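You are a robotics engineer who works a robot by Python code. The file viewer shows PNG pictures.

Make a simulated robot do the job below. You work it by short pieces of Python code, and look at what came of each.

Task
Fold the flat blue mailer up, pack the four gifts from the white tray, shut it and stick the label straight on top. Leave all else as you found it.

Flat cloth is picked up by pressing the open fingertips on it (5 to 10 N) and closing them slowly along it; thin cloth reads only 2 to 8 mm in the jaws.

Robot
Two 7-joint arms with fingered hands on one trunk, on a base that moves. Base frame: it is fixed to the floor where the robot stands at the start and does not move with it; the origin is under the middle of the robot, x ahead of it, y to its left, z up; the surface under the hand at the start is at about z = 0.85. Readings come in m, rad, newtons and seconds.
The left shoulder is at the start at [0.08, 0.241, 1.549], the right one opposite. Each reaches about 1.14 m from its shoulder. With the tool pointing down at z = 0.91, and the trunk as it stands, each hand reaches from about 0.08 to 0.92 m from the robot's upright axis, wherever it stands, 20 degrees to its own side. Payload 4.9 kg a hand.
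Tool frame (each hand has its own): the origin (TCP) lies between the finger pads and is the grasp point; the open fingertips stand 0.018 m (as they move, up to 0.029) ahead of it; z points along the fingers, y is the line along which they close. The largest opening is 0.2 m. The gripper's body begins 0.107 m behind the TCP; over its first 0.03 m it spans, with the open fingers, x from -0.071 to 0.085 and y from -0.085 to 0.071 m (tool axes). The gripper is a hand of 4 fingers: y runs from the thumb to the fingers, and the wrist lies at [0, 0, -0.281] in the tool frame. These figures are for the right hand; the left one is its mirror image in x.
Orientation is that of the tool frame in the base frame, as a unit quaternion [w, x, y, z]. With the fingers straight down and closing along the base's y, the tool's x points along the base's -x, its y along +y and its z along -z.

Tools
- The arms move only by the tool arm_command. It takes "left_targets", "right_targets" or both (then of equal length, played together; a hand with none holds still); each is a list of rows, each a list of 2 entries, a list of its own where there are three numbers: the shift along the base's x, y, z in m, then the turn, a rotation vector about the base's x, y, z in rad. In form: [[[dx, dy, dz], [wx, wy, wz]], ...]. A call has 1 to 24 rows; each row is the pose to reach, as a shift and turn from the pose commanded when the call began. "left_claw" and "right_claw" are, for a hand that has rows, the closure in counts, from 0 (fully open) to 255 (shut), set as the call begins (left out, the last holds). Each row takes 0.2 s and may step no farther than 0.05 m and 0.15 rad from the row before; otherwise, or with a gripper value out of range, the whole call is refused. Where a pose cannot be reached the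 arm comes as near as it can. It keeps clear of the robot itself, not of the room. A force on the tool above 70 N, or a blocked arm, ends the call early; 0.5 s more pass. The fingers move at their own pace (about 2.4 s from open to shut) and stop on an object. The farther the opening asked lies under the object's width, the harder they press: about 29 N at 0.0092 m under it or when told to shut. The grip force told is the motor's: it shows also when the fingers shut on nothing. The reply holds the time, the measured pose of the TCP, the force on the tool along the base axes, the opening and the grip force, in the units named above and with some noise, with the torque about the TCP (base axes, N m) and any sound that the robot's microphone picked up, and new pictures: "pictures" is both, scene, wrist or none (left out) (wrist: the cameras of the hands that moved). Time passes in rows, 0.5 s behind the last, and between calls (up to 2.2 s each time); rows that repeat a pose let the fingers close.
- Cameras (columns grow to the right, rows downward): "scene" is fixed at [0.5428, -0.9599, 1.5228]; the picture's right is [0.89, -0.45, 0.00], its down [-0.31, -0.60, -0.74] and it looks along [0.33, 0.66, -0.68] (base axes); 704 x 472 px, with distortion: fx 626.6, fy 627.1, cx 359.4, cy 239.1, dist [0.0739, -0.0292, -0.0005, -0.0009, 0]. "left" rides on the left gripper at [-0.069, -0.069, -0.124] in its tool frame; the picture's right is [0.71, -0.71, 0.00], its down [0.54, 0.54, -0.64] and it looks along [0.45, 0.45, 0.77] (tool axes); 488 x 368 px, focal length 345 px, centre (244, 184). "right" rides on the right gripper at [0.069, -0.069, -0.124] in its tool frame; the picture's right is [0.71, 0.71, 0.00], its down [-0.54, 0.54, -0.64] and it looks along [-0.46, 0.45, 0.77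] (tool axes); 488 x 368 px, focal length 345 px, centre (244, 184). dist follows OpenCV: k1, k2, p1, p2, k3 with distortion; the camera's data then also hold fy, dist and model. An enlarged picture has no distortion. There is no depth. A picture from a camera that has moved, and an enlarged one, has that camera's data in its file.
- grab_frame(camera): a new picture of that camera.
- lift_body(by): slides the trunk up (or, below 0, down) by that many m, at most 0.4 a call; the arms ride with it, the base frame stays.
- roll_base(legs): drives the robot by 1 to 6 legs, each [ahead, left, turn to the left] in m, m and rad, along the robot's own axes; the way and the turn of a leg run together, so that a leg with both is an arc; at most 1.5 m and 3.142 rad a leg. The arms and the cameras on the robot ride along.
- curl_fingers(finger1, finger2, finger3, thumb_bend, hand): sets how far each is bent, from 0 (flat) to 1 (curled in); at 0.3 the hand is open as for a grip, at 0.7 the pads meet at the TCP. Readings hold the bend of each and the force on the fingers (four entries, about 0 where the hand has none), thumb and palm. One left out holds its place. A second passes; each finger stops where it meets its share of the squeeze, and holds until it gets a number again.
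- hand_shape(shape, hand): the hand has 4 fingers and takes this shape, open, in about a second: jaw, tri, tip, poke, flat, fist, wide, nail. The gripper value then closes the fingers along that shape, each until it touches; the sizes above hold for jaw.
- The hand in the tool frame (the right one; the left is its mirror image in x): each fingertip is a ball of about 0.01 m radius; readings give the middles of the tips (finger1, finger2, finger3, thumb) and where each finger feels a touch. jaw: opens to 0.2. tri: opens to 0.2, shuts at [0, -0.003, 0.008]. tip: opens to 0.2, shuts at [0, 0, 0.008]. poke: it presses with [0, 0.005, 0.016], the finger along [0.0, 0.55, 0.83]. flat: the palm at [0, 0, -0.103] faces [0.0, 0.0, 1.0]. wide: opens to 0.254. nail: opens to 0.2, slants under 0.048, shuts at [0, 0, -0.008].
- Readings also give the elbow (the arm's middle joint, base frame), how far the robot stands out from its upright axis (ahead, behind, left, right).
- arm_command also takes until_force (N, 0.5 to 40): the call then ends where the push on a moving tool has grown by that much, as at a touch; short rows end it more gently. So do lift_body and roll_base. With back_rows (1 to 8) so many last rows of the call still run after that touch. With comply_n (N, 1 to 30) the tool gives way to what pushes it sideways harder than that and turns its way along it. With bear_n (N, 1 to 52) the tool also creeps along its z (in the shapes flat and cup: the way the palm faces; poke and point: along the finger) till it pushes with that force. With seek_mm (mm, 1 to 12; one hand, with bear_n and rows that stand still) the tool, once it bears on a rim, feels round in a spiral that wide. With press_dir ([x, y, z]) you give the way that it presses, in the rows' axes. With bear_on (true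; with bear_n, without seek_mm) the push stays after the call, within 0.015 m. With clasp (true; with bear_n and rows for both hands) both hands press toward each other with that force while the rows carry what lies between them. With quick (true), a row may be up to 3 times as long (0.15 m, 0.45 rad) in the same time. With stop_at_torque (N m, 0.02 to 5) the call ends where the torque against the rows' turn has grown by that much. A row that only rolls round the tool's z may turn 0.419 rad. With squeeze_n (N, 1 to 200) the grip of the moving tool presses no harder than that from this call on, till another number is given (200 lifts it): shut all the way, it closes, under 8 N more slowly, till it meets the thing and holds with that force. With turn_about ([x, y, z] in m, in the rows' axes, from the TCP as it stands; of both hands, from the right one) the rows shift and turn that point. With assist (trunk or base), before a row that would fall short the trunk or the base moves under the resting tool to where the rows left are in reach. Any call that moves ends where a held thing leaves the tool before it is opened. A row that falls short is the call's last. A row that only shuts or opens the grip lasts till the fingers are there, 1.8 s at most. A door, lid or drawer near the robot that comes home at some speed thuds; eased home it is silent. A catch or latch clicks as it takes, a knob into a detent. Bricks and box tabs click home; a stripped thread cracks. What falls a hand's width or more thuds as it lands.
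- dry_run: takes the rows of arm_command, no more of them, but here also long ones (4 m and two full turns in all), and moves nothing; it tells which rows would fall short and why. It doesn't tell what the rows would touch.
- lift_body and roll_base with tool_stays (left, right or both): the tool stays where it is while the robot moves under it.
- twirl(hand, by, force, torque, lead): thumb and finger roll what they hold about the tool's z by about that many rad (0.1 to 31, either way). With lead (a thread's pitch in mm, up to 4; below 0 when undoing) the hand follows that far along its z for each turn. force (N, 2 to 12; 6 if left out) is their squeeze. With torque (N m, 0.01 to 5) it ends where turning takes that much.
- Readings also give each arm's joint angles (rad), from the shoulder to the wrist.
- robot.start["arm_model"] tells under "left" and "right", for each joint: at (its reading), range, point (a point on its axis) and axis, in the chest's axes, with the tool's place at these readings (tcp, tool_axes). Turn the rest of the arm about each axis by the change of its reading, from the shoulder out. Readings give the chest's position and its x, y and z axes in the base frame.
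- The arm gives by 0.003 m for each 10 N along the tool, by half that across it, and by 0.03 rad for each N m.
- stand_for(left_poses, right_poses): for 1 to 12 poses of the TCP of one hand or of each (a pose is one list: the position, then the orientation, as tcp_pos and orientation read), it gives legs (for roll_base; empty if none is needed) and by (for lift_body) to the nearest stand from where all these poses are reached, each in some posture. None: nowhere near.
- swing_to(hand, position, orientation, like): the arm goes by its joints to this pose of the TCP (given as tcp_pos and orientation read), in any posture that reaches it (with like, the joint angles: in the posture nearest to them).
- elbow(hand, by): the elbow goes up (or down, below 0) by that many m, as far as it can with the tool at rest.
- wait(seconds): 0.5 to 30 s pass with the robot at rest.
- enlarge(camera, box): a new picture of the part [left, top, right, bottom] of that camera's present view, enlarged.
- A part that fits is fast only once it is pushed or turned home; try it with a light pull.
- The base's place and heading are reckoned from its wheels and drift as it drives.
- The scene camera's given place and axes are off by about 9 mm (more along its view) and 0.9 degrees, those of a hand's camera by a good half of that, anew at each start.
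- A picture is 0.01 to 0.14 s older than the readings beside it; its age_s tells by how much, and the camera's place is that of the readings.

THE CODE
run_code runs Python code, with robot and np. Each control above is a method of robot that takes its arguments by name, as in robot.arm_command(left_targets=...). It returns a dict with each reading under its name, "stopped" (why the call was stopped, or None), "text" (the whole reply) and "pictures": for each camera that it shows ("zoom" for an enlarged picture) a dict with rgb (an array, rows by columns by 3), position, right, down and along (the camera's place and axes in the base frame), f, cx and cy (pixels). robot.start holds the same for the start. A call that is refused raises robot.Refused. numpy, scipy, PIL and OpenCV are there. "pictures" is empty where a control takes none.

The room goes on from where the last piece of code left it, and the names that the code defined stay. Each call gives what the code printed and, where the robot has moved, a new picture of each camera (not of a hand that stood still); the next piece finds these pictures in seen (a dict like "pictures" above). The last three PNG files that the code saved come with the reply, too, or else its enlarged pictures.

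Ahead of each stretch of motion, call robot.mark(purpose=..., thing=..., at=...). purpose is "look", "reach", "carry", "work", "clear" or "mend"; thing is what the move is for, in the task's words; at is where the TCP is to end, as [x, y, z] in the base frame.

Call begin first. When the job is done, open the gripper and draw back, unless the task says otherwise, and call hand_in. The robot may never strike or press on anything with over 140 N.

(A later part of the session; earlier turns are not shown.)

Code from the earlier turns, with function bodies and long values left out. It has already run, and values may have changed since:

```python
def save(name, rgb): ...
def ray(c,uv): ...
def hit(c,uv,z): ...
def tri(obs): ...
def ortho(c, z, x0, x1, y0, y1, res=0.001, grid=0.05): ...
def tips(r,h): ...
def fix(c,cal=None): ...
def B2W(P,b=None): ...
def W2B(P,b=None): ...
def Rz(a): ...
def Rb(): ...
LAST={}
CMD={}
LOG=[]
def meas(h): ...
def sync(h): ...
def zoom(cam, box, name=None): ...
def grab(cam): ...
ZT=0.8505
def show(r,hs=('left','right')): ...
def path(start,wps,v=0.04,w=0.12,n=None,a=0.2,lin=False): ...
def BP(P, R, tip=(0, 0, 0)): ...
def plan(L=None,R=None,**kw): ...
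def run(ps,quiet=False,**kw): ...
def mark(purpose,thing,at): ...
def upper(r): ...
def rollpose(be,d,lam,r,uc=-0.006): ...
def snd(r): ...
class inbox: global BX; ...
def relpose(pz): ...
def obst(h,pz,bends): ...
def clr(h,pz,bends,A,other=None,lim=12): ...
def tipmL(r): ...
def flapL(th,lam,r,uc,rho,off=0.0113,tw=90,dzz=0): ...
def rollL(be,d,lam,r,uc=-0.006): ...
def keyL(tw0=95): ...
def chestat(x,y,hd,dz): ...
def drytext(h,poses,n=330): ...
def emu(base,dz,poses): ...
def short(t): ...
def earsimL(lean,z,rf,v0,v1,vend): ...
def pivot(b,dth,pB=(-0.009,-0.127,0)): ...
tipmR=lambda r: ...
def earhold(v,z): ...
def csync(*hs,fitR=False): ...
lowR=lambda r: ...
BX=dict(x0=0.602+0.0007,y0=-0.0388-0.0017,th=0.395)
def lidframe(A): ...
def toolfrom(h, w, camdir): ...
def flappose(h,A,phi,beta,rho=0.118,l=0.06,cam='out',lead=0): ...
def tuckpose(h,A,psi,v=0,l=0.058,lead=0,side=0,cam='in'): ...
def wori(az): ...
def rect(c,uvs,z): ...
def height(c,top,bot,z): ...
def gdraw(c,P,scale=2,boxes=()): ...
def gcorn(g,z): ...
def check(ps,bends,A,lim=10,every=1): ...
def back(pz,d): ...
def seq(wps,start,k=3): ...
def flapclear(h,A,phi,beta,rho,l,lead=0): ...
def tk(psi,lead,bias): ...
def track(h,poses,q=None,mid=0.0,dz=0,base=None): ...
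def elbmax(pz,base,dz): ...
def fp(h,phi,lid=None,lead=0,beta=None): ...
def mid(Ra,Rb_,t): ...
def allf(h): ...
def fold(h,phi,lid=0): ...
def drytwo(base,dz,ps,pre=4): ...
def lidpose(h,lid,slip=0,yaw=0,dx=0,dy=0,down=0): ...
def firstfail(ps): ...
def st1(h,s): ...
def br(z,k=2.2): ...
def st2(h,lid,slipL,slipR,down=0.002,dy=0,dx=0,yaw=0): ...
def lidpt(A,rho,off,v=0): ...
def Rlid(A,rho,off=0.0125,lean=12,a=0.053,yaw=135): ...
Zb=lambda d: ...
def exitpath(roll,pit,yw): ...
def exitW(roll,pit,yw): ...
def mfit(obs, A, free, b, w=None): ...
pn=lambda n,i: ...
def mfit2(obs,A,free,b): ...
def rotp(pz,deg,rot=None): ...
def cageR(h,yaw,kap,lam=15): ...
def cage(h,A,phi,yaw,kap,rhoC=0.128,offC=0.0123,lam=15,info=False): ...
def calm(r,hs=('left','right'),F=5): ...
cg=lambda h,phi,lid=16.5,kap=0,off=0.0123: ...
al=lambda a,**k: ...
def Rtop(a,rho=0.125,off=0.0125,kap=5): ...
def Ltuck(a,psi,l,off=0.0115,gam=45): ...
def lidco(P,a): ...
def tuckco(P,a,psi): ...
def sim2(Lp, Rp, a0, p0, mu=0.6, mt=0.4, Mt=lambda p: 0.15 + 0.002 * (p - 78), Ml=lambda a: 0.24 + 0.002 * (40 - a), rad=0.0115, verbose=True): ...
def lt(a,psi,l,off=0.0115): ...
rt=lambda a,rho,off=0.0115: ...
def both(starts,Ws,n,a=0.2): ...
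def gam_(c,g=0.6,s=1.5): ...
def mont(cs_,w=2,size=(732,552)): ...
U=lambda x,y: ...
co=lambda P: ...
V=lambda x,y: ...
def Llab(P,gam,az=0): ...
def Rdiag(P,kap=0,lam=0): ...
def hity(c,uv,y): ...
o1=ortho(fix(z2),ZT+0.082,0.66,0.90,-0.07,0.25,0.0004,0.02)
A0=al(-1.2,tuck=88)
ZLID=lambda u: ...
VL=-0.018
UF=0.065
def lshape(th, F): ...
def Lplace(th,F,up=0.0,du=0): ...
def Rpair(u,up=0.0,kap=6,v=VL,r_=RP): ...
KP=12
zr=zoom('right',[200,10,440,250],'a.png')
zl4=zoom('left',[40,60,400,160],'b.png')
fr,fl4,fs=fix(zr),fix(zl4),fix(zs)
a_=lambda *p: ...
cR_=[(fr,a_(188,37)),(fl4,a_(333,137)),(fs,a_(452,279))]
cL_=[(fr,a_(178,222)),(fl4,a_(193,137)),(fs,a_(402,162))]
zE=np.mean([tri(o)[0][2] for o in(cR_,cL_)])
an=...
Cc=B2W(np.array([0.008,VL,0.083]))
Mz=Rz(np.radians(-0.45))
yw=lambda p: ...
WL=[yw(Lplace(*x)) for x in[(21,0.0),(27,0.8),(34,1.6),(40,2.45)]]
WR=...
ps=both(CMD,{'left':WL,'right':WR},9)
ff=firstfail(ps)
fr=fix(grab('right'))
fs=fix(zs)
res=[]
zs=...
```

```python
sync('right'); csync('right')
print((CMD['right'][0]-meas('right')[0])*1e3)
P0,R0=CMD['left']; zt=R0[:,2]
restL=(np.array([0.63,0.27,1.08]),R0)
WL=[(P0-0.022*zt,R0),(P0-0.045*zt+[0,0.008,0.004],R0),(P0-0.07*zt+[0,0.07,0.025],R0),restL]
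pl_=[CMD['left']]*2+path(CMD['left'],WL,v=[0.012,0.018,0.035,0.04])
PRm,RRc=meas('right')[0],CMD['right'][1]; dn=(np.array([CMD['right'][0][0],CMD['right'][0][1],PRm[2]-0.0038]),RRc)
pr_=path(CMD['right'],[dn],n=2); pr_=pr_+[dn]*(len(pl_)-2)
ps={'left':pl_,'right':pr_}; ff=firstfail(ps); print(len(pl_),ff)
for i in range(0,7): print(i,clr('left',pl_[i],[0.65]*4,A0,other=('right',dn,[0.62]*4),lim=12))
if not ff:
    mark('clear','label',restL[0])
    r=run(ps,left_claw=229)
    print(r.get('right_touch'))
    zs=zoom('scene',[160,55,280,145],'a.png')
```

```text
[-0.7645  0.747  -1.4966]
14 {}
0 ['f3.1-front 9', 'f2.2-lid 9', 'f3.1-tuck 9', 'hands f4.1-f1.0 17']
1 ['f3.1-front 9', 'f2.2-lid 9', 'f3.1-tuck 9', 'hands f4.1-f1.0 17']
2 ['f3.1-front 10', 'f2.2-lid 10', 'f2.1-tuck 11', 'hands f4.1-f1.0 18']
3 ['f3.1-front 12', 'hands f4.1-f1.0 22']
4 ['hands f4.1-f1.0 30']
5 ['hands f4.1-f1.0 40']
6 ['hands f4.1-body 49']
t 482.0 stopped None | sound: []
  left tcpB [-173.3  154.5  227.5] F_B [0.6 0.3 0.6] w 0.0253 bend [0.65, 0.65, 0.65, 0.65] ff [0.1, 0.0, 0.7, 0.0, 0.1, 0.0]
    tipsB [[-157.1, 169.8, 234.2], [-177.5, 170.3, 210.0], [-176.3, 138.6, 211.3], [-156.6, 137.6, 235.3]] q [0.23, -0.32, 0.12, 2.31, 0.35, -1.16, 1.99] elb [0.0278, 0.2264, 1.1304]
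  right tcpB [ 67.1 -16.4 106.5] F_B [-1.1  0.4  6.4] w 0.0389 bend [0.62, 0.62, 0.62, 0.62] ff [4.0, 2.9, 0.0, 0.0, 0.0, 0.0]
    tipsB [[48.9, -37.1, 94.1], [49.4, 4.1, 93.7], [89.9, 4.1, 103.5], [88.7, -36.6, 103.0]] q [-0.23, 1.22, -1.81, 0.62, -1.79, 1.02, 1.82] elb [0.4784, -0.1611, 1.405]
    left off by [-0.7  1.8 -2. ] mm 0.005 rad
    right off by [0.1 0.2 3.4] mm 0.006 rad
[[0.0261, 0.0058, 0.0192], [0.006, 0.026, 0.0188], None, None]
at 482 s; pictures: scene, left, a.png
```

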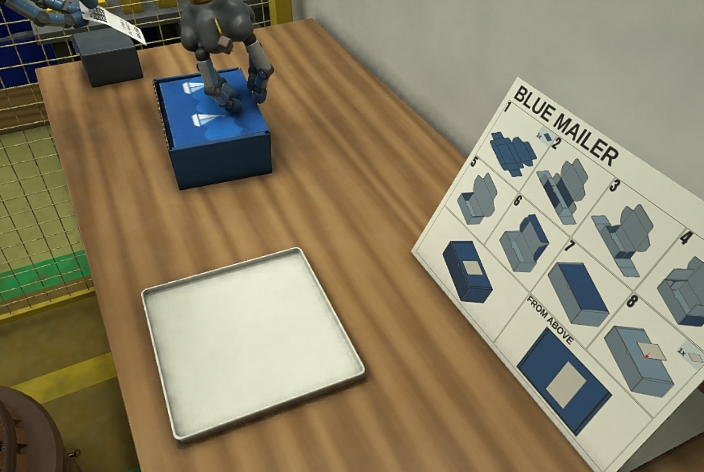

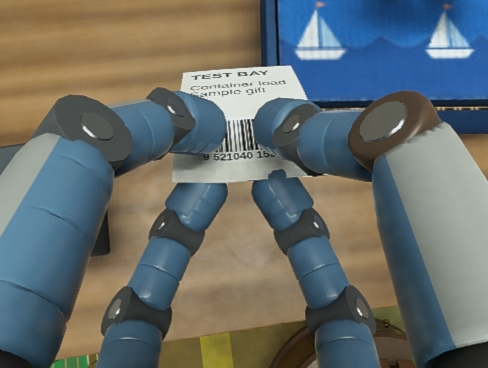

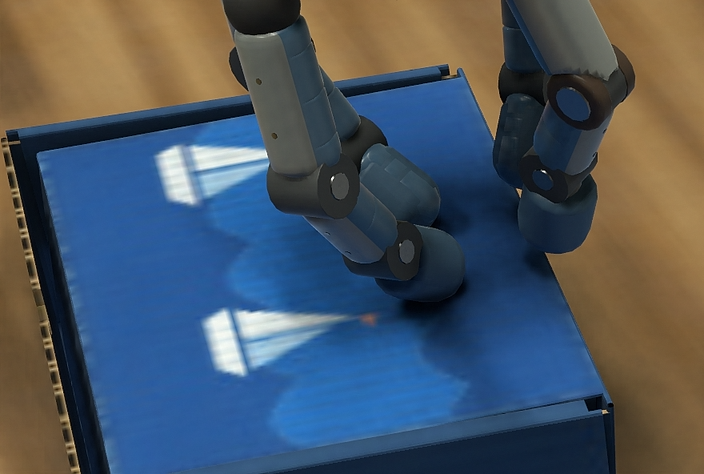

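```python
print(r['text'])
za=zoom('left',[160,110,340,245]); save('a.png',gam_(za,0.7,2.5))
zb=zoom('scene',[40,0,160,70]); save('b.png',gam_(zb,0.7,2))
for i in(172,173,174,175):
    x=LOG[i]; print(i,x['right_grip_width'],x['right_bend'],x['right_finger forces'],x['right_force'],x.get('right_touch'),x['right_fingertips'],x['stopped'])
```

```text
t: 482.0
left_tcp_pos: [0.6296, 0.2719, 1.078]
left_orientation: [0.375, -0.277, 0.863, -0.195]
left_force: [0.6, 0.2, 0.6]
left_moment: [0.0, 0.01, 0.04]
left_grip_width: 0.0253
left_gripper_force: 0.0
left_shape: wide
left_bend: [0.65, 0.65, 0.65, 0.65]
left_finger forces: [0.1, 0.0, 0.7, 0.0, 0.1, 0.0]
left_fingertips: [[-0.0219, 0.0, 0.008], [0.0002, 0.0226, 0.0079], [0.0213, -0.0011, 0.0083], [0.0, -0.0237, 0.008]]
left_touch: [-, -, [0.0169, -0.0056, 0.0052], -]
left_joint angles: [0.23, -0.323, 0.119, 2.309, 0.347, -1.162, 1.993]
left_elbow: [0.0278, 0.2264, 1.1304]
right_tcp_pos: [0.8408, 0.0659, 0.957]
right_orientation: [0.095, -0.306, 0.946, -0.045]
right_force: [-1.0, 0.6, 6.4]
right_moment: [0.0, 0.13, 0.04]
right_grip_width: 0.0389
right_gripper_force: 0.0
right_shape: wide
right_bend: [0.62, 0.62, 0.62, 0.62]
right_finger forces: [4.0, 2.9, 0.0, 0.0, 0.0, 0.0]
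right_fingertips: [[0.0291, -0.0004, 0.0082], [-0.0002, 0.0286, 0.0089], [-0.0298, -0.0006, 0.0078], [-0.0003, -0.0287, 0.0078]]
right_touch: [[0.0261, 0.0058, 0.0192], [0.006, 0.026, 0.0188], -, -]
right_joint angles: [-0.232, 1.218, -1.81, 0.621, -1.791, 1.021, 1.815]
right_elbow: [0.4784, -0.1611, 1.405]
left joints allow a turn about the tool's z of: [6.283, -1.047]
right joints allow a turn about the tool's z of: [1.222, -4.712]
trunk travel left (down, up): [-0.586, 0.254]
robot x, y, heading: [0.0252, 0.0043, -0.122]
stands out: [0.863, 0.3, 0.419, 0.333]
chest position: [0.027, 0.0027, 1.5679]
chest axes: [[0.9925, -0.1224, -0.0029], [0.1224, 0.9925, -0.0013], [0.0031, 0.0009, 1.0]]
stops so far: 1
172 0.0191 [0.72, 0.7, 0.7, 0.67] [0.0, 16.5, 21.0, 0.0, 47.7, 0.0] [-3.2, -2.7, 4.8] [None, [0.0038, 0.011, 0.0103], [-0.0105, -0.0043, 0.0099], [-0.0016, -0.003, 0.0036]] [[0.0096, 0.0013, 0.0], [-0.0014, 0.0148, 0.0036], [-0.0148, 0.0003, 0.0028], [-0.0003, -0.0069, 0.0042]] None
173 0.0161 [0.67, 0.68, 0.66, 0.66] [0.0, 0.0, 0.1, 0.1, 0.0, 0.0] [0.4, 2.3, 0.9] None [[0.0194, 0.0007, 0.0086], [0.0033, 0.0146, 0.0067], [-0.019, 0.002, 0.0088], [0.0003, -0.0182, 0.0078]] stopped in row 7 (right hand): the held thing left the tool; the commanded pose is now the measured one
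174 0.0173 [0.67, 0.67, 0.49, 0.66] [0.0, 0.0, 53.8, 0.0, 0.0, 0.0] [16.7, 49.5, -12.0] [None, None, [-0.0627, 0.0284, 0.027], None] [[0.0194, 0.0007, 0.0086], [0.0, 0.0182, 0.0083], [-0.0574, 0.0305, 0.0149], [0.0003, -0.0182, 0.0078]] None
175 0.1298 [0.44, 0.44, 0.45, 0.44] [0.1, 0.0, 0.0, 0.1, 0.7, 3.0] [0.3, -1.6, 2.4] [None, None, None, [0.0008, -0.0667, 0.0116]] [[0.0742, -0.0003, 0.0093], [-0.0001, 0.0755, 0.0072], [-0.0738, 0.0001, 0.0086], [-0.0003, -0.0753, 0.0078]] stopped in row 10 (left hand): the held thing left the tool; the commanded pose is now the measured one
at 482 s; pictures: a.png, b.png
```

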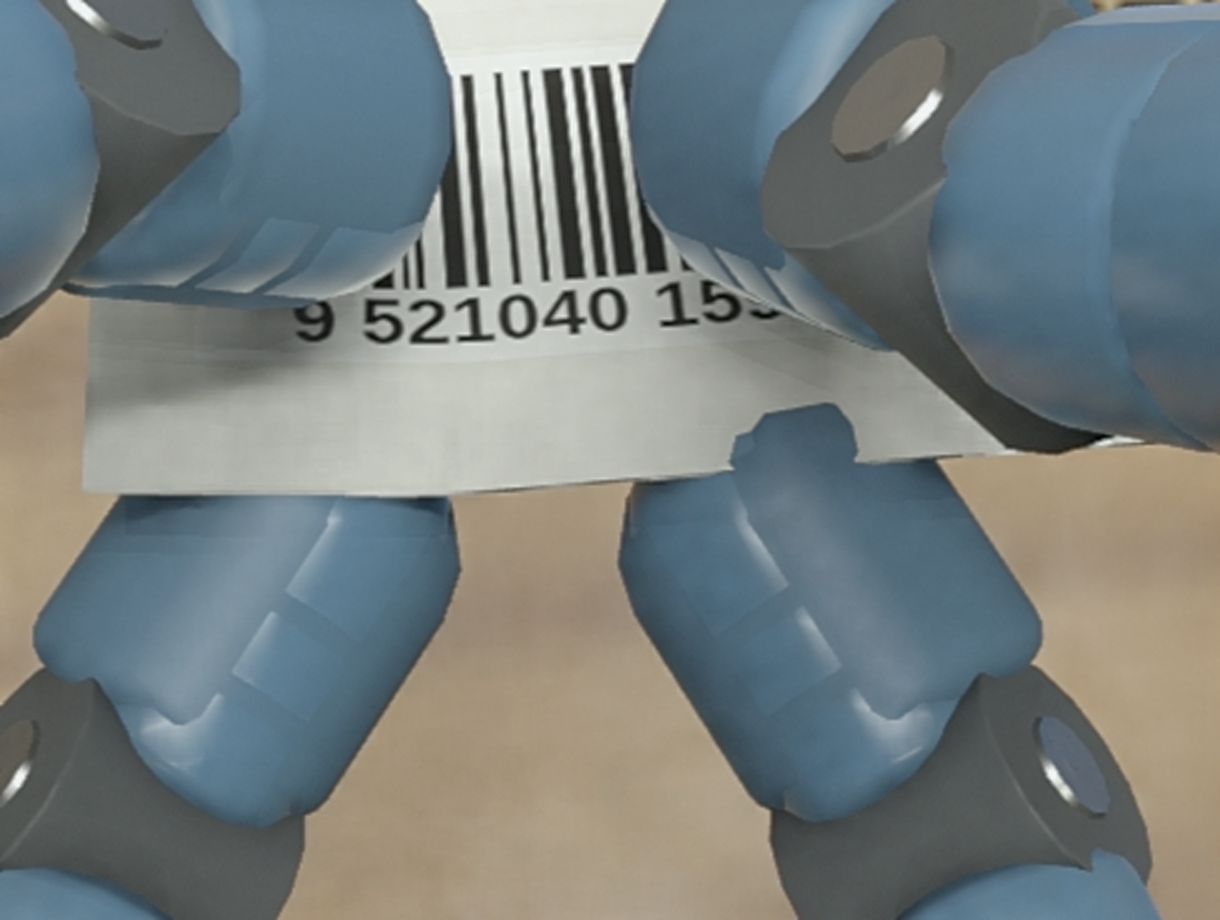

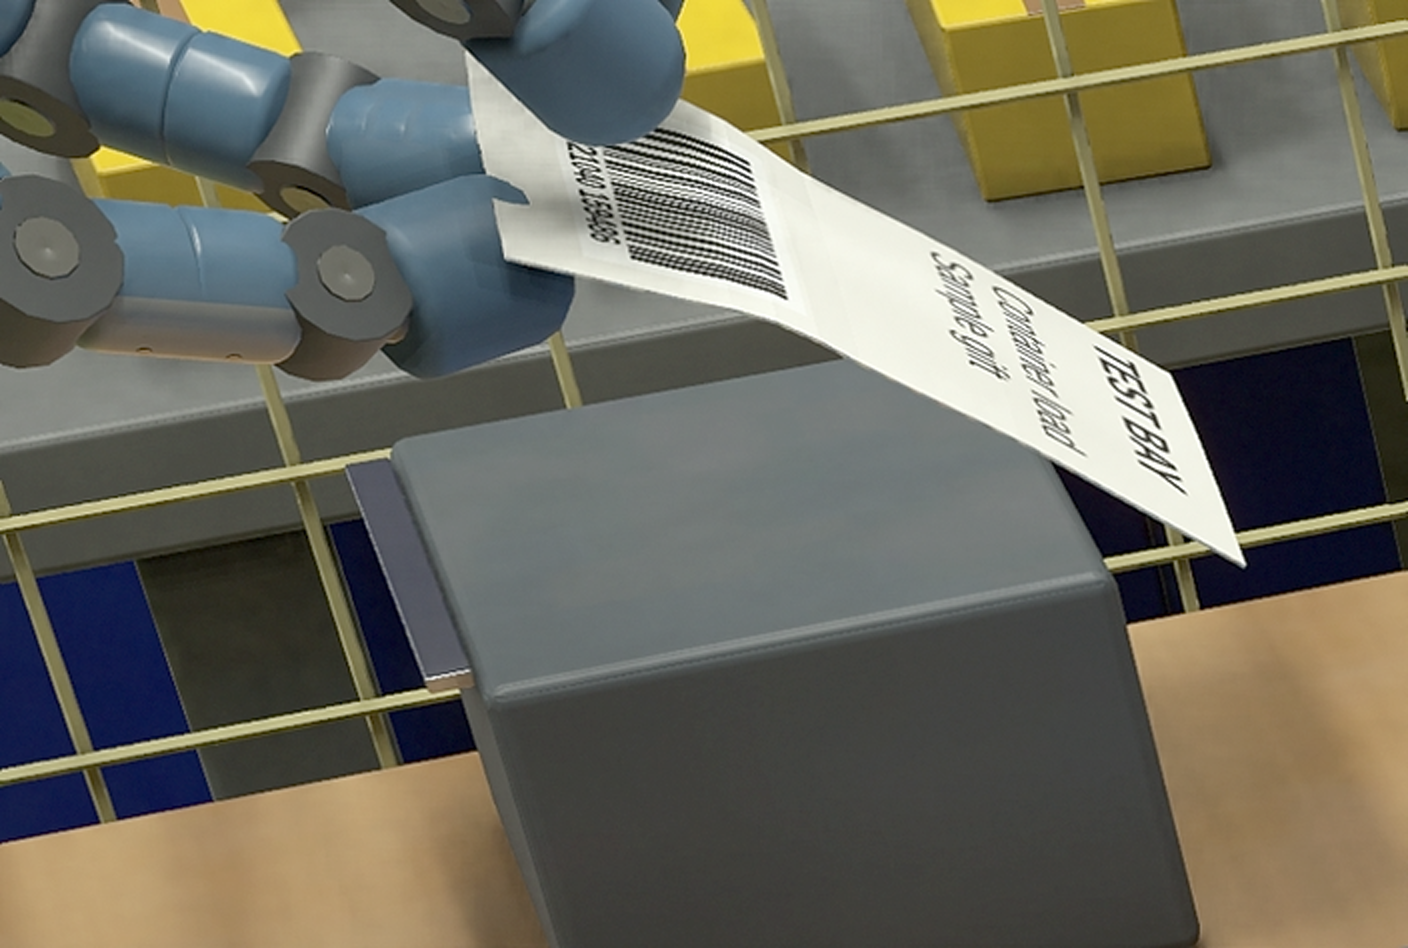

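```python
zc=zoom('left',[150,50,350,200],'a.png'); fb=fix(zb); PL,RL=meas('left')
zs_=zoom('scene',[140,50,300,200]); cr=grab('right')
save('b.png',np.vstack([ortho(fix(zs_),ZT+0.082,0.66,0.90,-0.07,0.25,0.0004,0.02),o1]))
print(LOG[-1]['left_force'],LOG[-2]['left_force'])
```

```text
[0.6, 0.2, 0.6] [0.1, 0.3, 0.3]
at 482 s; pictures: a.png, b.png
```

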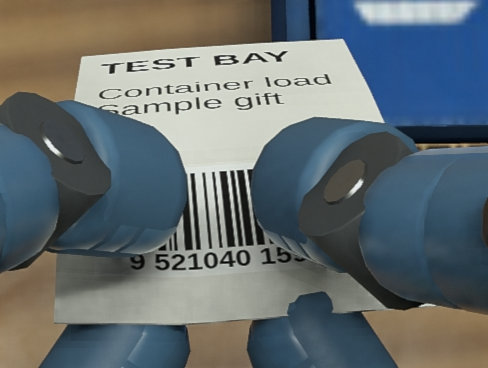

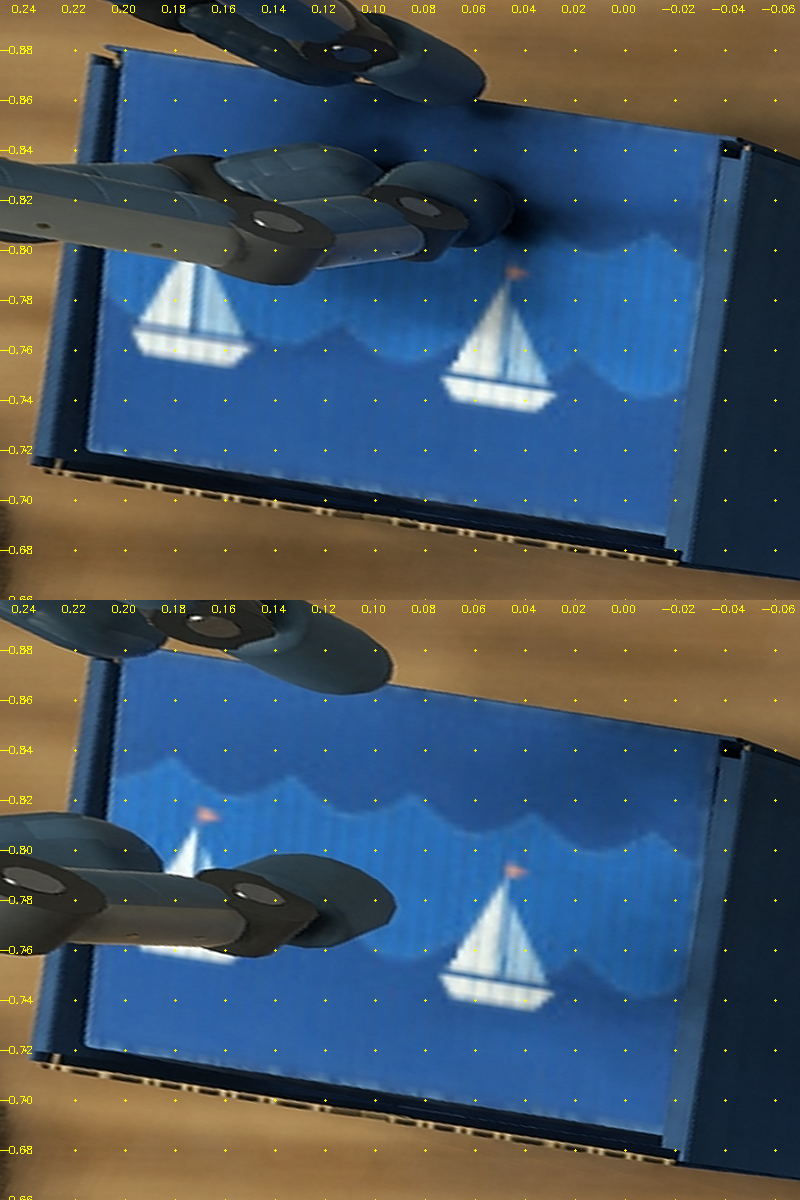

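```python
fc=fix(zc); S2=lambda x,y:np.array([(x+0.5)/2-0.5,(y+0.5)/2-0.5])
Fh=np.c_[RL[:,2],RL@np.array([-1,1,0])/np.sqrt(2),RL@np.array([-1,-1,0])/np.sqrt(2)]  # fwd,left,up of the hand
print(Fh.round(3))
for nm,a,b in[('far right',S2(1246,567),(344,40)),('far left',S2(1172,372),(81,57)),('front right',S2(505,259),(432,304))]:
    P,e=tri([(fb,a),(fc,a_(*b))]); print(nm,((P-PL)@Fh*1e3).round(1),(W2B(P)*1e3).round(1),e)
def hitpl(c,uv,P0,n):
    r_=ray(c,np.array(uv,float)); p=np.asarray(c['position']); return p+r_*((P0-p)@n)/(r_@n)
for up in(-0.006,-0.008,-0.010):
    print(up,[((hitpl(fc,p,PL+up*Fh[:,2],Fh[:,2])-PL)@Fh*1e3).round(1).tolist() for p in[(54,322),(245,323),(432,304)]])
print(((tips(LAST,'left')-PL)@Fh*1e3).round(1))
for lat in(-0.042,-0.045): print('hinge1 right',((hitpl(fb,S2(757,315),PL+lat*Fh[:,1],Fh[:,1])-PL)@Fh*1e3).round(1),'front right',((hitpl(fb,S2(505,259),PL+lat*Fh[:,1],Fh[:,1])-PL)@Fh*1e3).round(1))
```

```text
[[ 0.755  0.165  0.634]
 [-0.129  0.986 -0.103]
 [-0.643 -0.004  0.766]]
far right [116.3 -37.3   4.2] [-82.  115.9 156.1] [0.0009, 0.0009]
far left [110.6  38.4   1.1] [-87.5 191.7 157.2] [0.0012, 0.0012]
front right [  5.2 -43.9  -5.9] [-173.6  110.6  219.7] [0.0001, 0.0001]
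-0.006 [[-0.7, 29.4, -6.0], [-0.7, -7.0, -6.0], [5.4, -43.9, -6.0]]
-0.008 [[1.7, 30.0, -8.0], [1.7, -7.1, -8.0], [7.9, -44.7, -8.0]]
-0.01 [[4.0, 30.6, -10.0], [4.0, -7.2, -10.0], [10.4, -45.5, -10.0]]
[[  8.   15.5  15.5]
 [  7.9  15.8 -16.1]
 [  8.3 -15.8 -14.3]
 [  8.  -16.8  16.8]]
hinge1 right [ 38.3 -42.    4.4] front right [  5.5 -42.   -6.6]
hinge1 right [ 37.7 -45.    5.5] front right [  5.  -45.   -5.6]
at 482 s; pictures: none, as the robot has not moved
```

```python
BX.update(x0=0.7762,y0=0.0925,th=-0.148)
E0=np.array([0.0025,-0.007,-0.0065])
def lshape2(t1,F):
    a,_,_=lshape(t1,F); a=np.radians(a); return np.degrees(a),0.038*np.cos(a).sum(),0.038*np.sin(a).sum()
YW=np.radians(-0.45-3.8-0.4); DU=0.0; DV=0.0; DZ=0.0
def Lplace2(th,F,up=0.0):
    a,dx,dz=lshape2(th-15.5,F); g_=np.radians(th)
    R=Rz(YW)@toolfrom('left',np.array([-np.cos(g_),0,np.sin(g_)]),np.array([np.sin(g_),0,np.cos(g_)]))
    Fm=np.array([[0,0,1],[-1,1,0],[-1,-1,0]]).T/np.array([1,np.sqrt(2),np.sqrt(2)])
    return BP(np.array([UF-dx+DU,-0.017+DV,ZLID(UF)+dz+up+DZ]),R,Fm@E0)
for th,F in[(35,0),(38,0.7),(41,1.3),(43,1.7),(44,1.85)]:
    p=Lplace2(th,F); print(th,F,lshape2(th-15.5,F)[0].round(1),(W2B(p[0])*1e3).round(1),clr('left',p,[0.65]*4,A0,other=('right',Rpair(0.046,0,10,v=-0.0165),[0.62]*4),lim=16))
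hv=Lplace2(35,0,0.010); wait_=Rpair(0.058,0.055,KP,v=-0.0165)
P0,R0=CMD['left']
pl_=path(CMD['left'],[(hv[0]+[-0.03,0.06,0.04],mid(R0,hv[1],0.75)),hv],v=[0.03,0.018])
pr_=path(CMD['right'],[wait_],n=5); pr_=pr_+[wait_]*(len(pl_)-5)
ps={'left':pl_,'right':pr_}; ff=firstfail(ps); print(len(pl_),ff)
print([clr('left',pl_[i],[0.65]*4,A0,other=('right',pr_[i],[0.62]*4),lim=12) for i in range(len(pl_))])
if not ff:
    mark('mend','label',hv[0])
    r=run(ps)
    zr=zoom('right',[200,10,440,250],'a.png'); zl4=zoom('left',[60,0,420,200],'b.png'); zs=zoom('scene',[180,60,280,140],'c.png')
```

```text
35 0 [19.5 34.  37.5] [-30.2 -10.2 146.9] ['hands f1.1-f2.0 6']
38 0.7 [22.5 27.2 25.6] [-35.6 -10.2 138. ] ['hands f1.1-f2.0 10']
41 1.3 [25.5 20.3 13.4] [-39.  -10.2 127.9] ['hands f1.1-f2.0 12']
43 1.7 [27.5 15.2  4.7] [-40.1 -10.2 120.1] ['f3.1-front 13', 'f2.2-lid 12', 'f3.1-tuck 15', 'hands f1.1-f2.0 13']
44 1.85 [28.5 13.6  1.6] [-40.  -10.2 117.6] ['f3.1-front 11', 'f2.2-lid 10', 'f3.1-tuck 13', 'hands f1.1-f2.0 12']
12 {}
[['hands f4.1-body 160'], ['hands f4.1-body 139'], ['hands f4.1-body 112'], ['hands f4.1-body 91'], ['hands f4.2-f2.0 71'], ['hands f4.2-f2.0 55'], ['hands f1.2-f2.0 43'], ['hands f1.2-f2.0 31'], ['hands f1.2-f2.0 24'], ['hands f1.1-f2.0 19'], ['hands f1.1-f2.0 18'], ['hands f1.1-f2.0 19']]
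t 484.7 stopped None | sound: []
  left tcpB [-29.1 -10.2 155.7] F_B [-0.3  0.3  0. ] w 0.0254 bend [0.65, 0.65, 0.65, 0.65] ff [0.0, 0.1, 0.7, 0.0, 0.1, 0.1]
    tipsB [[-12.4, 3.9, 163.7], [-30.6, 5.8, 138.0], [-32.8, -25.9, 136.9], [-14.4, -28.2, 164.8]] q [0.1, -0.13, -0.19, 1.92, 0.0, -0.83, 2.32] elb [0.1157, 0.2263, 1.1171]
  right tcpB [ 77.3 -17.8 162.3] F_B [ 0.5 -0.1  0.4] w 0.0395 bend [0.62, 0.62, 0.62, 0.62] ff [0.0, 0.1, 0.0, 0.0, 0.1, 0.0]
    tipsB [[58.6, -39.1, 150.0], [58.4, 3.1, 149.2], [99.8, 3.0, 159.1], [99.4, -38.4, 159.2]] q [-0.17, 1.3, -1.82, 0.76, -1.79, 1.1, 1.85] elb [0.5002, -0.1884, 1.4355]
    left off by [ 1.1 -0.  -1.2] mm 0.004 rad
    right off by [ 0.2 -1.3 -0.3] mm 0.007 rad
at 485 s; pictures: scene, right, left, a.png, b.png, c.png
```

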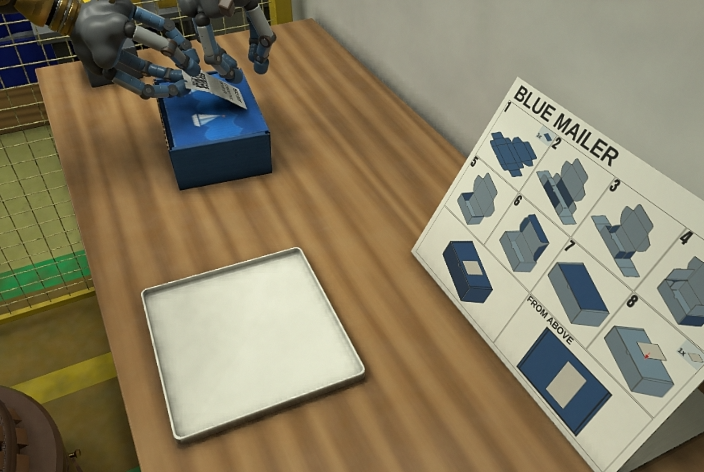

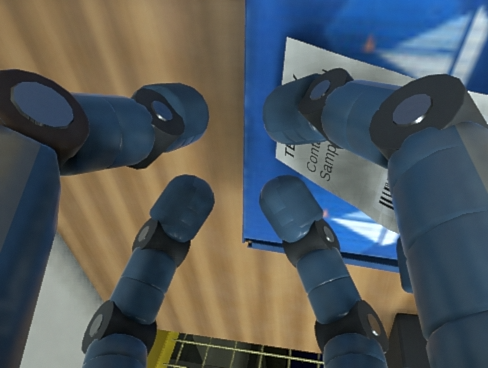

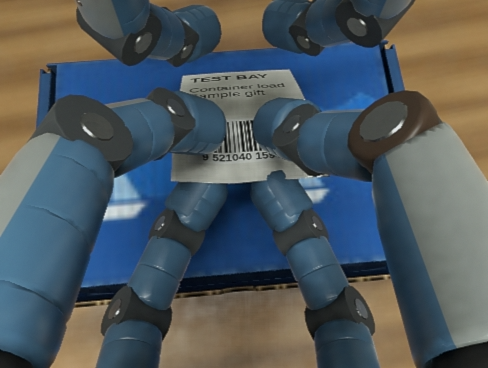

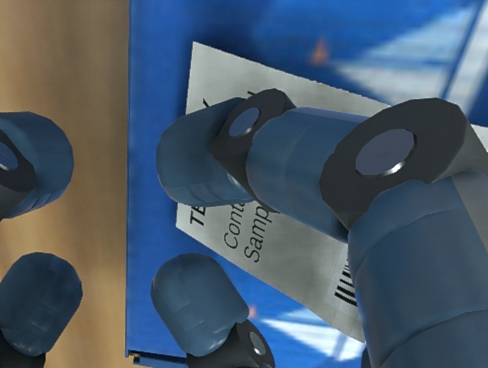

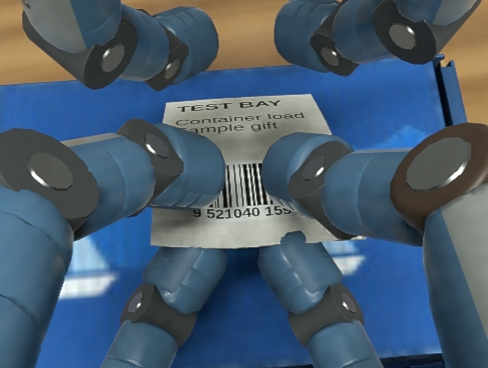

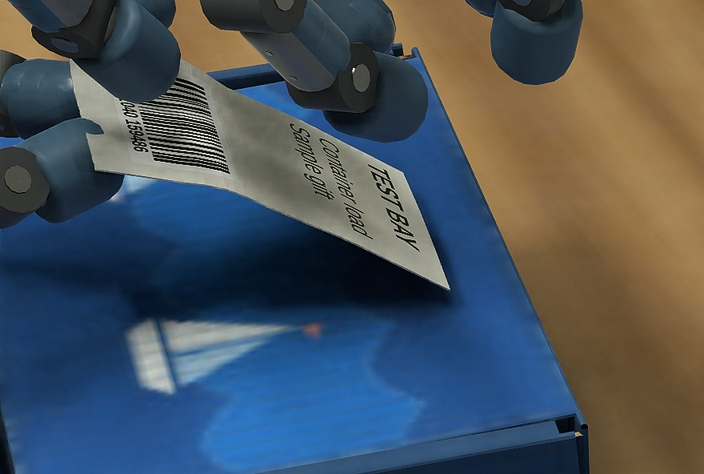

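```python
fr,fl4,fs=fix(zr),fix(zl4),fix(zs)
cR_=[(fr,a_(193,42)),(fl4,a_(310,94)),(fs,a_(450,290))]; cL_=[(fr,a_(176,227)),(fl4,a_(165,102)),(fs,a_(402,171))]
for o in(cR_,cL_):
    P,e=tri(o); print((W2B(P)*1e3).round(1),e)
zE=[tri(o)[0][2] for o in(cR_,cL_)]
for i,(nm,be) in enumerate([('right',[(129,2),(126,352)]),('left',[(432,60),(2,85)]),('scene',[(586,424),(417,52)])]):
    c=cR_[i][0]; E=[W2B(hit(c,o[i][1],z_)) for o,z_ in zip((cR_,cL_),zE)]; B=[W2B(hit(c,a_(*p),ZT+0.083)) for p in be]
    print(nm,'label',(np.array(E)*1e3).round(1).tolist(),round(an(E),2),'lid',(np.array(B)*1e3).round(1).tolist(),round(an(B),2))
print('front right',(W2B(tri([(fs,a_(96,170)),(fl4,a_(366,237))])[0])*1e3).round(1))
```

```text
[ 64.1 -52.9  90.7] [0.001, 0.0009, 0.0007]
[64.4 23.1 92.1] [0.0011, 0.0008, 0.0009]
right label [[64.9, -53.6, 90.7], [65.4, 22.4, 92.1]] -0.31 lid [[88.7, -62.9, 83.0], [88.5, 119.5, 83.0]] 0.07
left label [[63.2, -52.6, 90.7], [63.5, 23.2, 92.1]] -0.22 lid [[84.0, -124.5, 83.0], [86.6, 112.1, 83.0]] -0.64
scene label [[64.1, -51.5, 90.7], [64.2, 24.8, 92.1]] -0.08 lid [[88.2, -127.6, 83.0], [87.2, 123.8, 83.0]] 0.22
front right [-32.2 -53.6 148.7]
at 485 s; pictures: none, as the robot has not moved
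```

```python
DZ=0.0015
WL=[Lplace2(*x) for x in[(35.5,0.0),(38,0.7),(41,1.3),(44,1.85)]]
KP2=11
WR=[Rpair(0.057,0.048,12,v=-0.0145),Rpair(0.054,0.037,12,v=-0.0145),Rpair(0.050,0.022,11.5,v=-0.0145),Rpair(0.046,0.005,KP2,v=-0.0145)]
ps=both(CMD,{'left':WL,'right':WR},9)
ff=firstfail(ps); print(ff,[clr('left',ps['left'][i],[0.65]*4,A0,other=('right',ps['right'][i],[0.62]*4),lim=10) for i in range(9)])
if not ff:
    mark('carry','label',WL[-1][0])
    r=run(ps)
    fr=fix(grab('right')); zs=zoom('scene',[170,55,280,140],'a.png')
    if calm(r):
        mark('work','label',Rpair(0.046,0,KP2,v=-0.0145)[0])
        r=run({'right':[CMD['right']]*10},bear_n=18,bear_on=True,press_dir=[0,0,-1])
        print(r.get('right_touch')); show(r,('left',)); print(r.get('left_touch')); print(r['text'][-400:])
        zs2=zoom('scene',[170,55,280,140],'b.png'); zl5=zoom('left',[130,0,370,220],'c.png')
```

```text
{} [['hands f1.1-f2.0 18'], ['hands f1.1-f2.0 18'], ['hands f1.1-f2.0 18'], ['hands f1.1-f2.0 19'], ['hands f1.1-f2.0 18'], ['hands f1.1-f2.0 17'], ['hands f1.1-f2.0 15'], ['hands f1.1-f2.0 13'], ['hands f1.1-f2.0 12']]
t 487.1 stopped None | sound: []
  left tcpB [-39.7  -9.6 118.7] F_B [ 1.1 -0.8  0.4] w 0.0254 bend [0.65, 0.65, 0.65, 0.65] ff [0.0, 0.1, 0.7, 0.1, 0.0, 0.0]
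    tipsB [[-22.0, 4.5, 124.2], [-43.9, 6.6, 101.5], [-46.2, -25.2, 100.6], [-23.8, -27.7, 125.3]] q [0.1, -0.09, -0.19, 1.87, 0.0, -0.98, 2.34] elb [0.1295, 0.2237, 1.1178]
  right tcpB [ 66.2 -14.9 112.3] F_B [-0.2  0.4  0.2] w 0.0395 bend [0.62, 0.62, 0.62, 0.62] ff [0.0, 0.0, 0.0, 0.0, 0.0, 0.1]
    tipsB [[47.3, -36.1, 100.3], [47.2, 6.1, 99.5], [88.7, 5.8, 108.8], [88.3, -35.5, 108.9]] q [-0.23, 1.23, -1.81, 0.63, -1.78, 1.04, 1.8] elb [0.4807, -0.1601, 1.4083]
    left off by [ 0.3  0.7 -0.4] mm 0.005 rad
    right off by [ 1.  -0.4  0.3] mm 0.006 rad
t 489.6 stopped None | sound: []
  right tcpB [ 68.4 -14.7 105.9] F_B [ 1.2 -0.5 20.1] w 0.0383 bend [0.63, 0.63, 0.62, 0.62] ff [9.5, 9.9, 0.0, 0.0, 0.1, 0.0]
    tipsB [[51.2, -34.4, 94.7], [50.8, 4.3, 93.9], [90.9, 6.1, 102.3], [90.4, -35.3, 102.3]] q [-0.27, 1.21, -1.78, 0.54, -1.76, 1.03, 1.74] elb [0.4764, -0.1466, 1.4027]
    right off by [ 3.2 -0.2 -6.1] mm 0.004 rad
[[0.0259, 0.0062, 0.0188], [0.0059, 0.0261, 0.019], None, None]
t 489.6 stopped None | sound: []
  left tcpB [-40.1  -9.6 119. ] F_B [ 0.1 -0.1 -0.3] w 0.0255 bend [0.65, 0.65, 0.65, 0.65] ff [0.0, 0.0, 0.0, 0.1, 0.1, 0.0]
    tipsB [[-22.4, 4.5, 124.5], [-44.3, 6.5, 101.8], [-46.6, -25.2, 100.9], [-24.2, -27.7, 125.6]] q [0.1, -0.09, -0.19, 1.87, 0.0, -0.98, 2.34] elb [0.1354, 0.2235, 1.1163]
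None
56, 1.035, 1.738]
right_elbow: [0.4764, -0.1466, 1.4027]
right joints allow a turn about the tool's z of: [1.222, -4.712]
trunk travel left (down, up): [-0.586, 0.254]
robot x, y, heading: [0.0252, 0.0043, -0.122]
stands out: [0.863, 0.3, 0.328, 0.336]
chest position: [0.0263, 0.0021, 1.5679]
chest axes: [[0.9925, -0.1225, -0.0026], [0.1225, 0.9925, -0.0007], [0.0027, 0.0004, 1.0]]
stops so far: 1
at 490 s; pictures: scene, right, left, a.png, b.png, c.png
```

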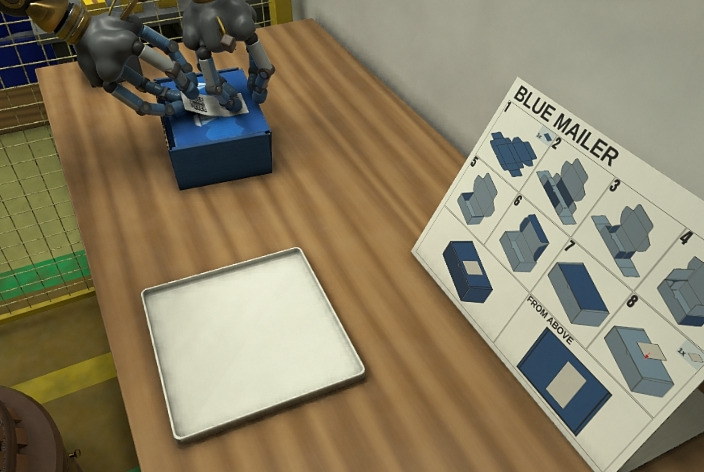

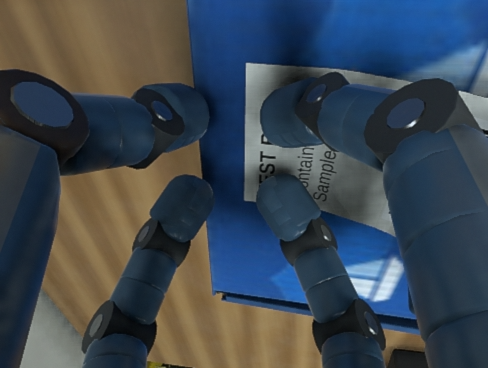

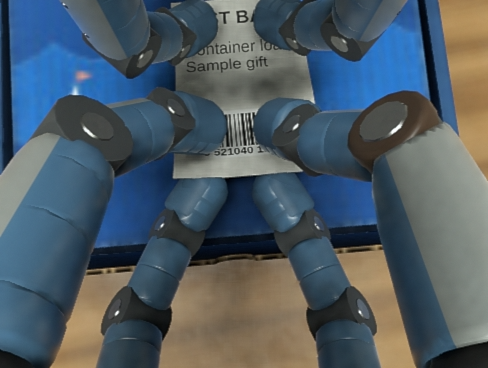

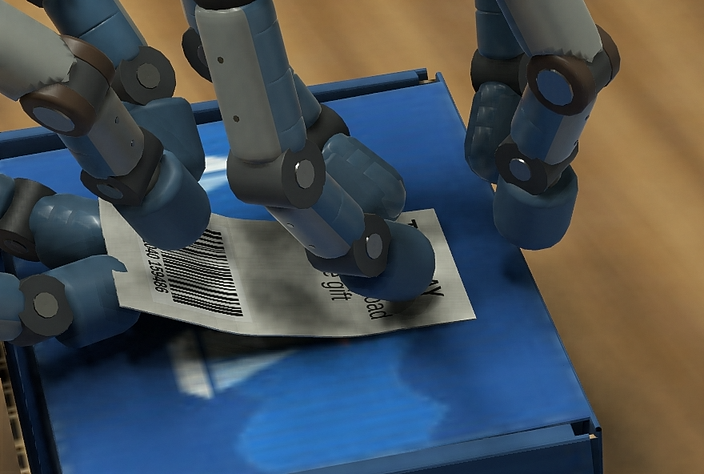

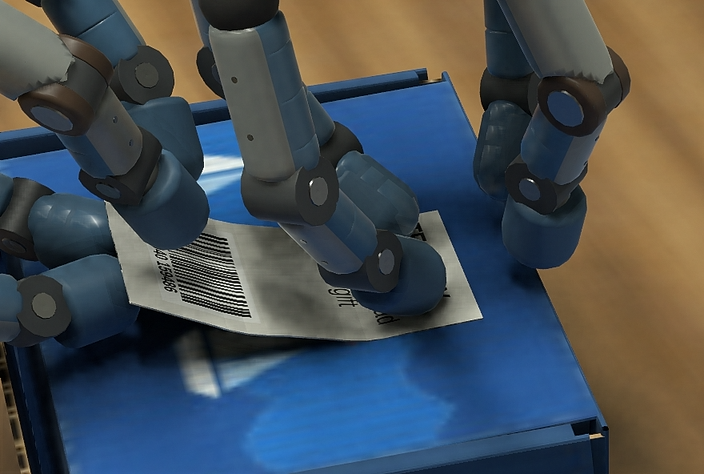

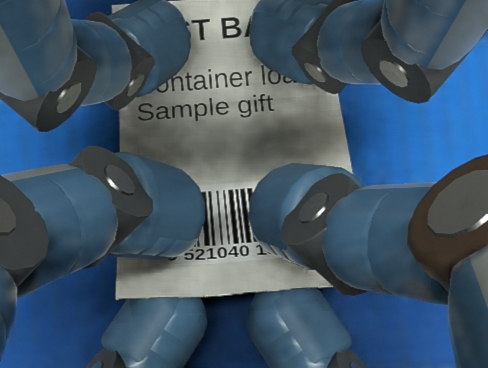

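```python
P0,R0=CMD['left']; d1=Rb()@np.array([-np.cos(np.radians(12)),0,np.sin(np.radians(12))])
W=[(P0+0.024*d1,R0)]
ps=plan(L=W,n=6); print(firstfail(ps),[clr('left',p,[0.65]*4,A0,lim=10) for p in ps['left']])
mark('clear','label',W[-1][0])
r=run(ps,until_force=2.5)
show(r,('right',)); print(r.get('left_touch'))
zs2=zoom('scene',[160,55,280,145],'b.png')
```

```text
{} [[], [], [], [], [], []]
t 491.3 stopped None | sound: []
  left tcpB [-63.8 -10.6 122.4] F_B [-0.3 -0.3 -0.4] w 0.0255 bend [0.65, 0.65, 0.65, 0.65] ff [0.1, 0.0, 0.0, 0.1, 0.0, 0.0]
    tipsB [[-46.1, 3.5, 127.9], [-68.0, 5.5, 105.2], [-70.3, -26.2, 104.3], [-47.9, -28.7, 129.0]] q [0.1, -0.14, -0.19, 1.93, -0.0, -0.99, 2.33] elb [0.1084, 0.2249, 1.1208]
    left off by [-0.3 -0.4 -1.7] mm 0.005 rad
t 491.3 stopped None | sound: []
  right tcpB [ 68.1 -15.  105.5] F_B [ 4.2 -0.1 19.1] w 0.0391 bend [0.62, 0.62, 0.62, 0.62] ff [9.2, 10.1, 0.1, 0.1, 0.0, 0.0]
    tipsB [[48.9, -35.3, 93.6], [49.3, 5.6, 94.2], [90.6, 5.7, 101.9], [90.1, -35.7, 101.9]] q [-0.27, 1.21, -1.78, 0.54, -1.76, 1.03, 1.74] elb [0.4765, -0.1464, 1.4008]
None
at 491 s; pictures: scene, left, b.png
```

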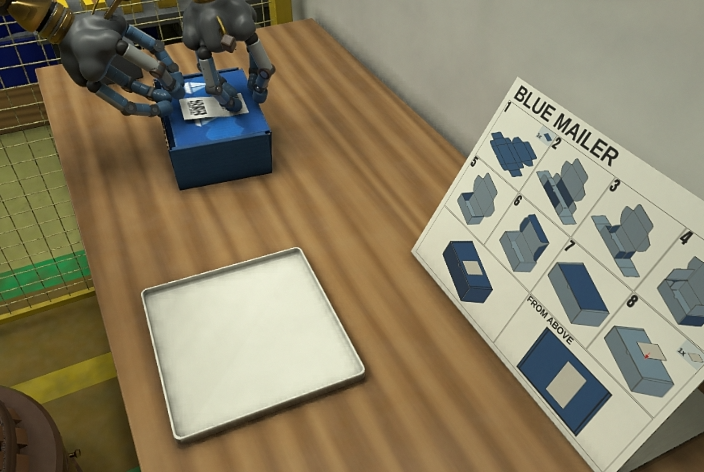

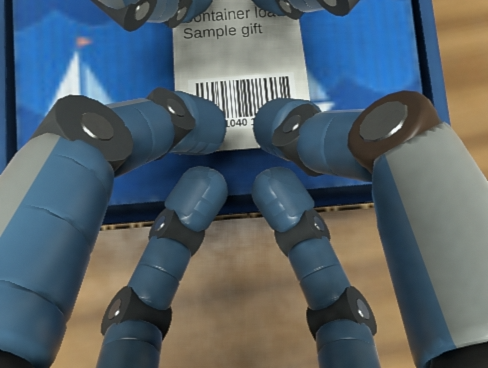

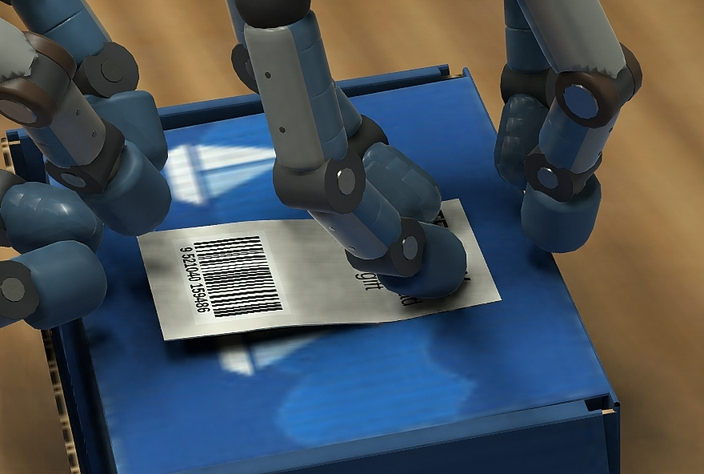

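```python
fs=fix(zs2)
E=[W2B(hit(fs,a_(*p),ZT+0.0835)) for p in[(501,300),(457,199)]]; B=[W2B(hit(fs,a_(*p),ZT+0.083)) for p in[(616,400),(468,70)]]
print((np.array(E)*1e3).round(1).tolist(),round(an(E),2),'lid',(np.array(B)*1e3).round(1).tolist(),round(an(B),2))
if abs(an(E)-an(B))<2:
    P0,R0=CMD['left']; zt=R0[:,2]
    restL=(np.array([0.62,0.28,1.08]),R0)
    pl_=path(CMD['left'],[(P0-0.025*zt+[0,0.008,0.008],R0),(P0-0.05*zt+[0,0.08,0.035],R0),restL],v=[0.025,0.04,0.042])
    ff=firstfail({'left':pl_}); print(ff,len(pl_),[clr('left',p,[0.65]*4,A0,lim=10) for p in pl_])
    mark('clear','label',restL[0])
    r=run({'left':pl_})
    if calm(r,('left',)):
        sync('right'); csync('right')
        VP=-0.0145
        WR=[Rpair(0.047,0.010,KP2,v=VP),Rpair(0.030,0.016,10.5,v=VP),Rpair(0.012,0.006,10,v=VP)]
        ps=plan(R=WR,v=0.014); print(firstfail(ps),len(ps['right']))
        mark('work','label',Rpair(0.012,0,10,v=VP)[0])
        r=run(ps)
        zs=zoom('scene',[160,55,280,145],'a.png')
        r=run({'right':[CMD['right']]*9},bear_n=17,press_dir=[0,0,-1])
        zs2=zoom('scene',[160,55,280,145],'b.png')
```

```text
[[66.8, -51.0, 83.5], [66.2, 24.6, 83.5]] 0.47 lid [[89.8, -126.3, 83.0], [89.8, 124.7, 83.0]] -0.0
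{} 9 [[], [], [], [], [], [], [], [], []]
t 493.7 stopped None | sound: []
  left tcpB [-182.6  162.8  229.6] F_B [ 0.4 -0.8  0.6] w 0.0259 bend [0.65, 0.65, 0.65, 0.65] ff [0.0, 0.1, 0.1, 0.0, 0.0, 0.0]
    tipsB [[-164.9, 176.9, 235.1], [-185.7, 178.3, 212.6], [-189.1, 147.2, 211.5], [-166.6, 144.7, 236.2]] q [0.28, -0.28, 0.13, 2.32, 0.4, -1.31, 1.91] elb [0.0453, 0.2228, 1.1288]
    left off by [-0.5  0.3  0.1] mm 0.005 rad
{} 6
t 495.4 stopped None | sound: []
  right tcpB [ 31.7 -16.4 112.7] F_B [-0.3  0.6 -0.4] w 0.039 bend [0.62, 0.62, 0.62, 0.62] ff [0.0, 0.1, 0.1, 0.0, 0.0, 0.0]
    tipsB [[11.9, -37.3, 101.1], [12.4, 4.7, 101.5], [54.1, 4.3, 109.0], [53.7, -37.0, 108.9]] q [-0.15, 1.24, -1.85, 0.84, -1.83, 1.07, 1.94] elb [0.4904, -0.1977, 1.4115]
    right off by [ 0.2 -1.9  0.7] mm 0.01 rad
t 497.4 stopped None | sound: []
  right tcpB [ 31.7 -13.9 104.3] F_B [-2.3 -2.5 17.4] w 0.0391 bend [0.63, 0.63, 0.62, 0.62] ff [9.5, 8.3, 0.0, 0.0, 0.0, 0.0]
    tipsB [[12.8, -34.5, 92.9], [12.6, 6.6, 92.9], [54.1, 6.8, 100.2], [53.6, -34.5, 100.3]] q [-0.18, 1.23, -1.83, 0.77, -1.81, 1.06, 1.89] elb [0.4856, -0.1827, 1.405]
    right off by [ 0.2  0.6 -7.7] mm 0.005 rad
at 497 s; pictures: scene, right, left, a.png, b.png
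```

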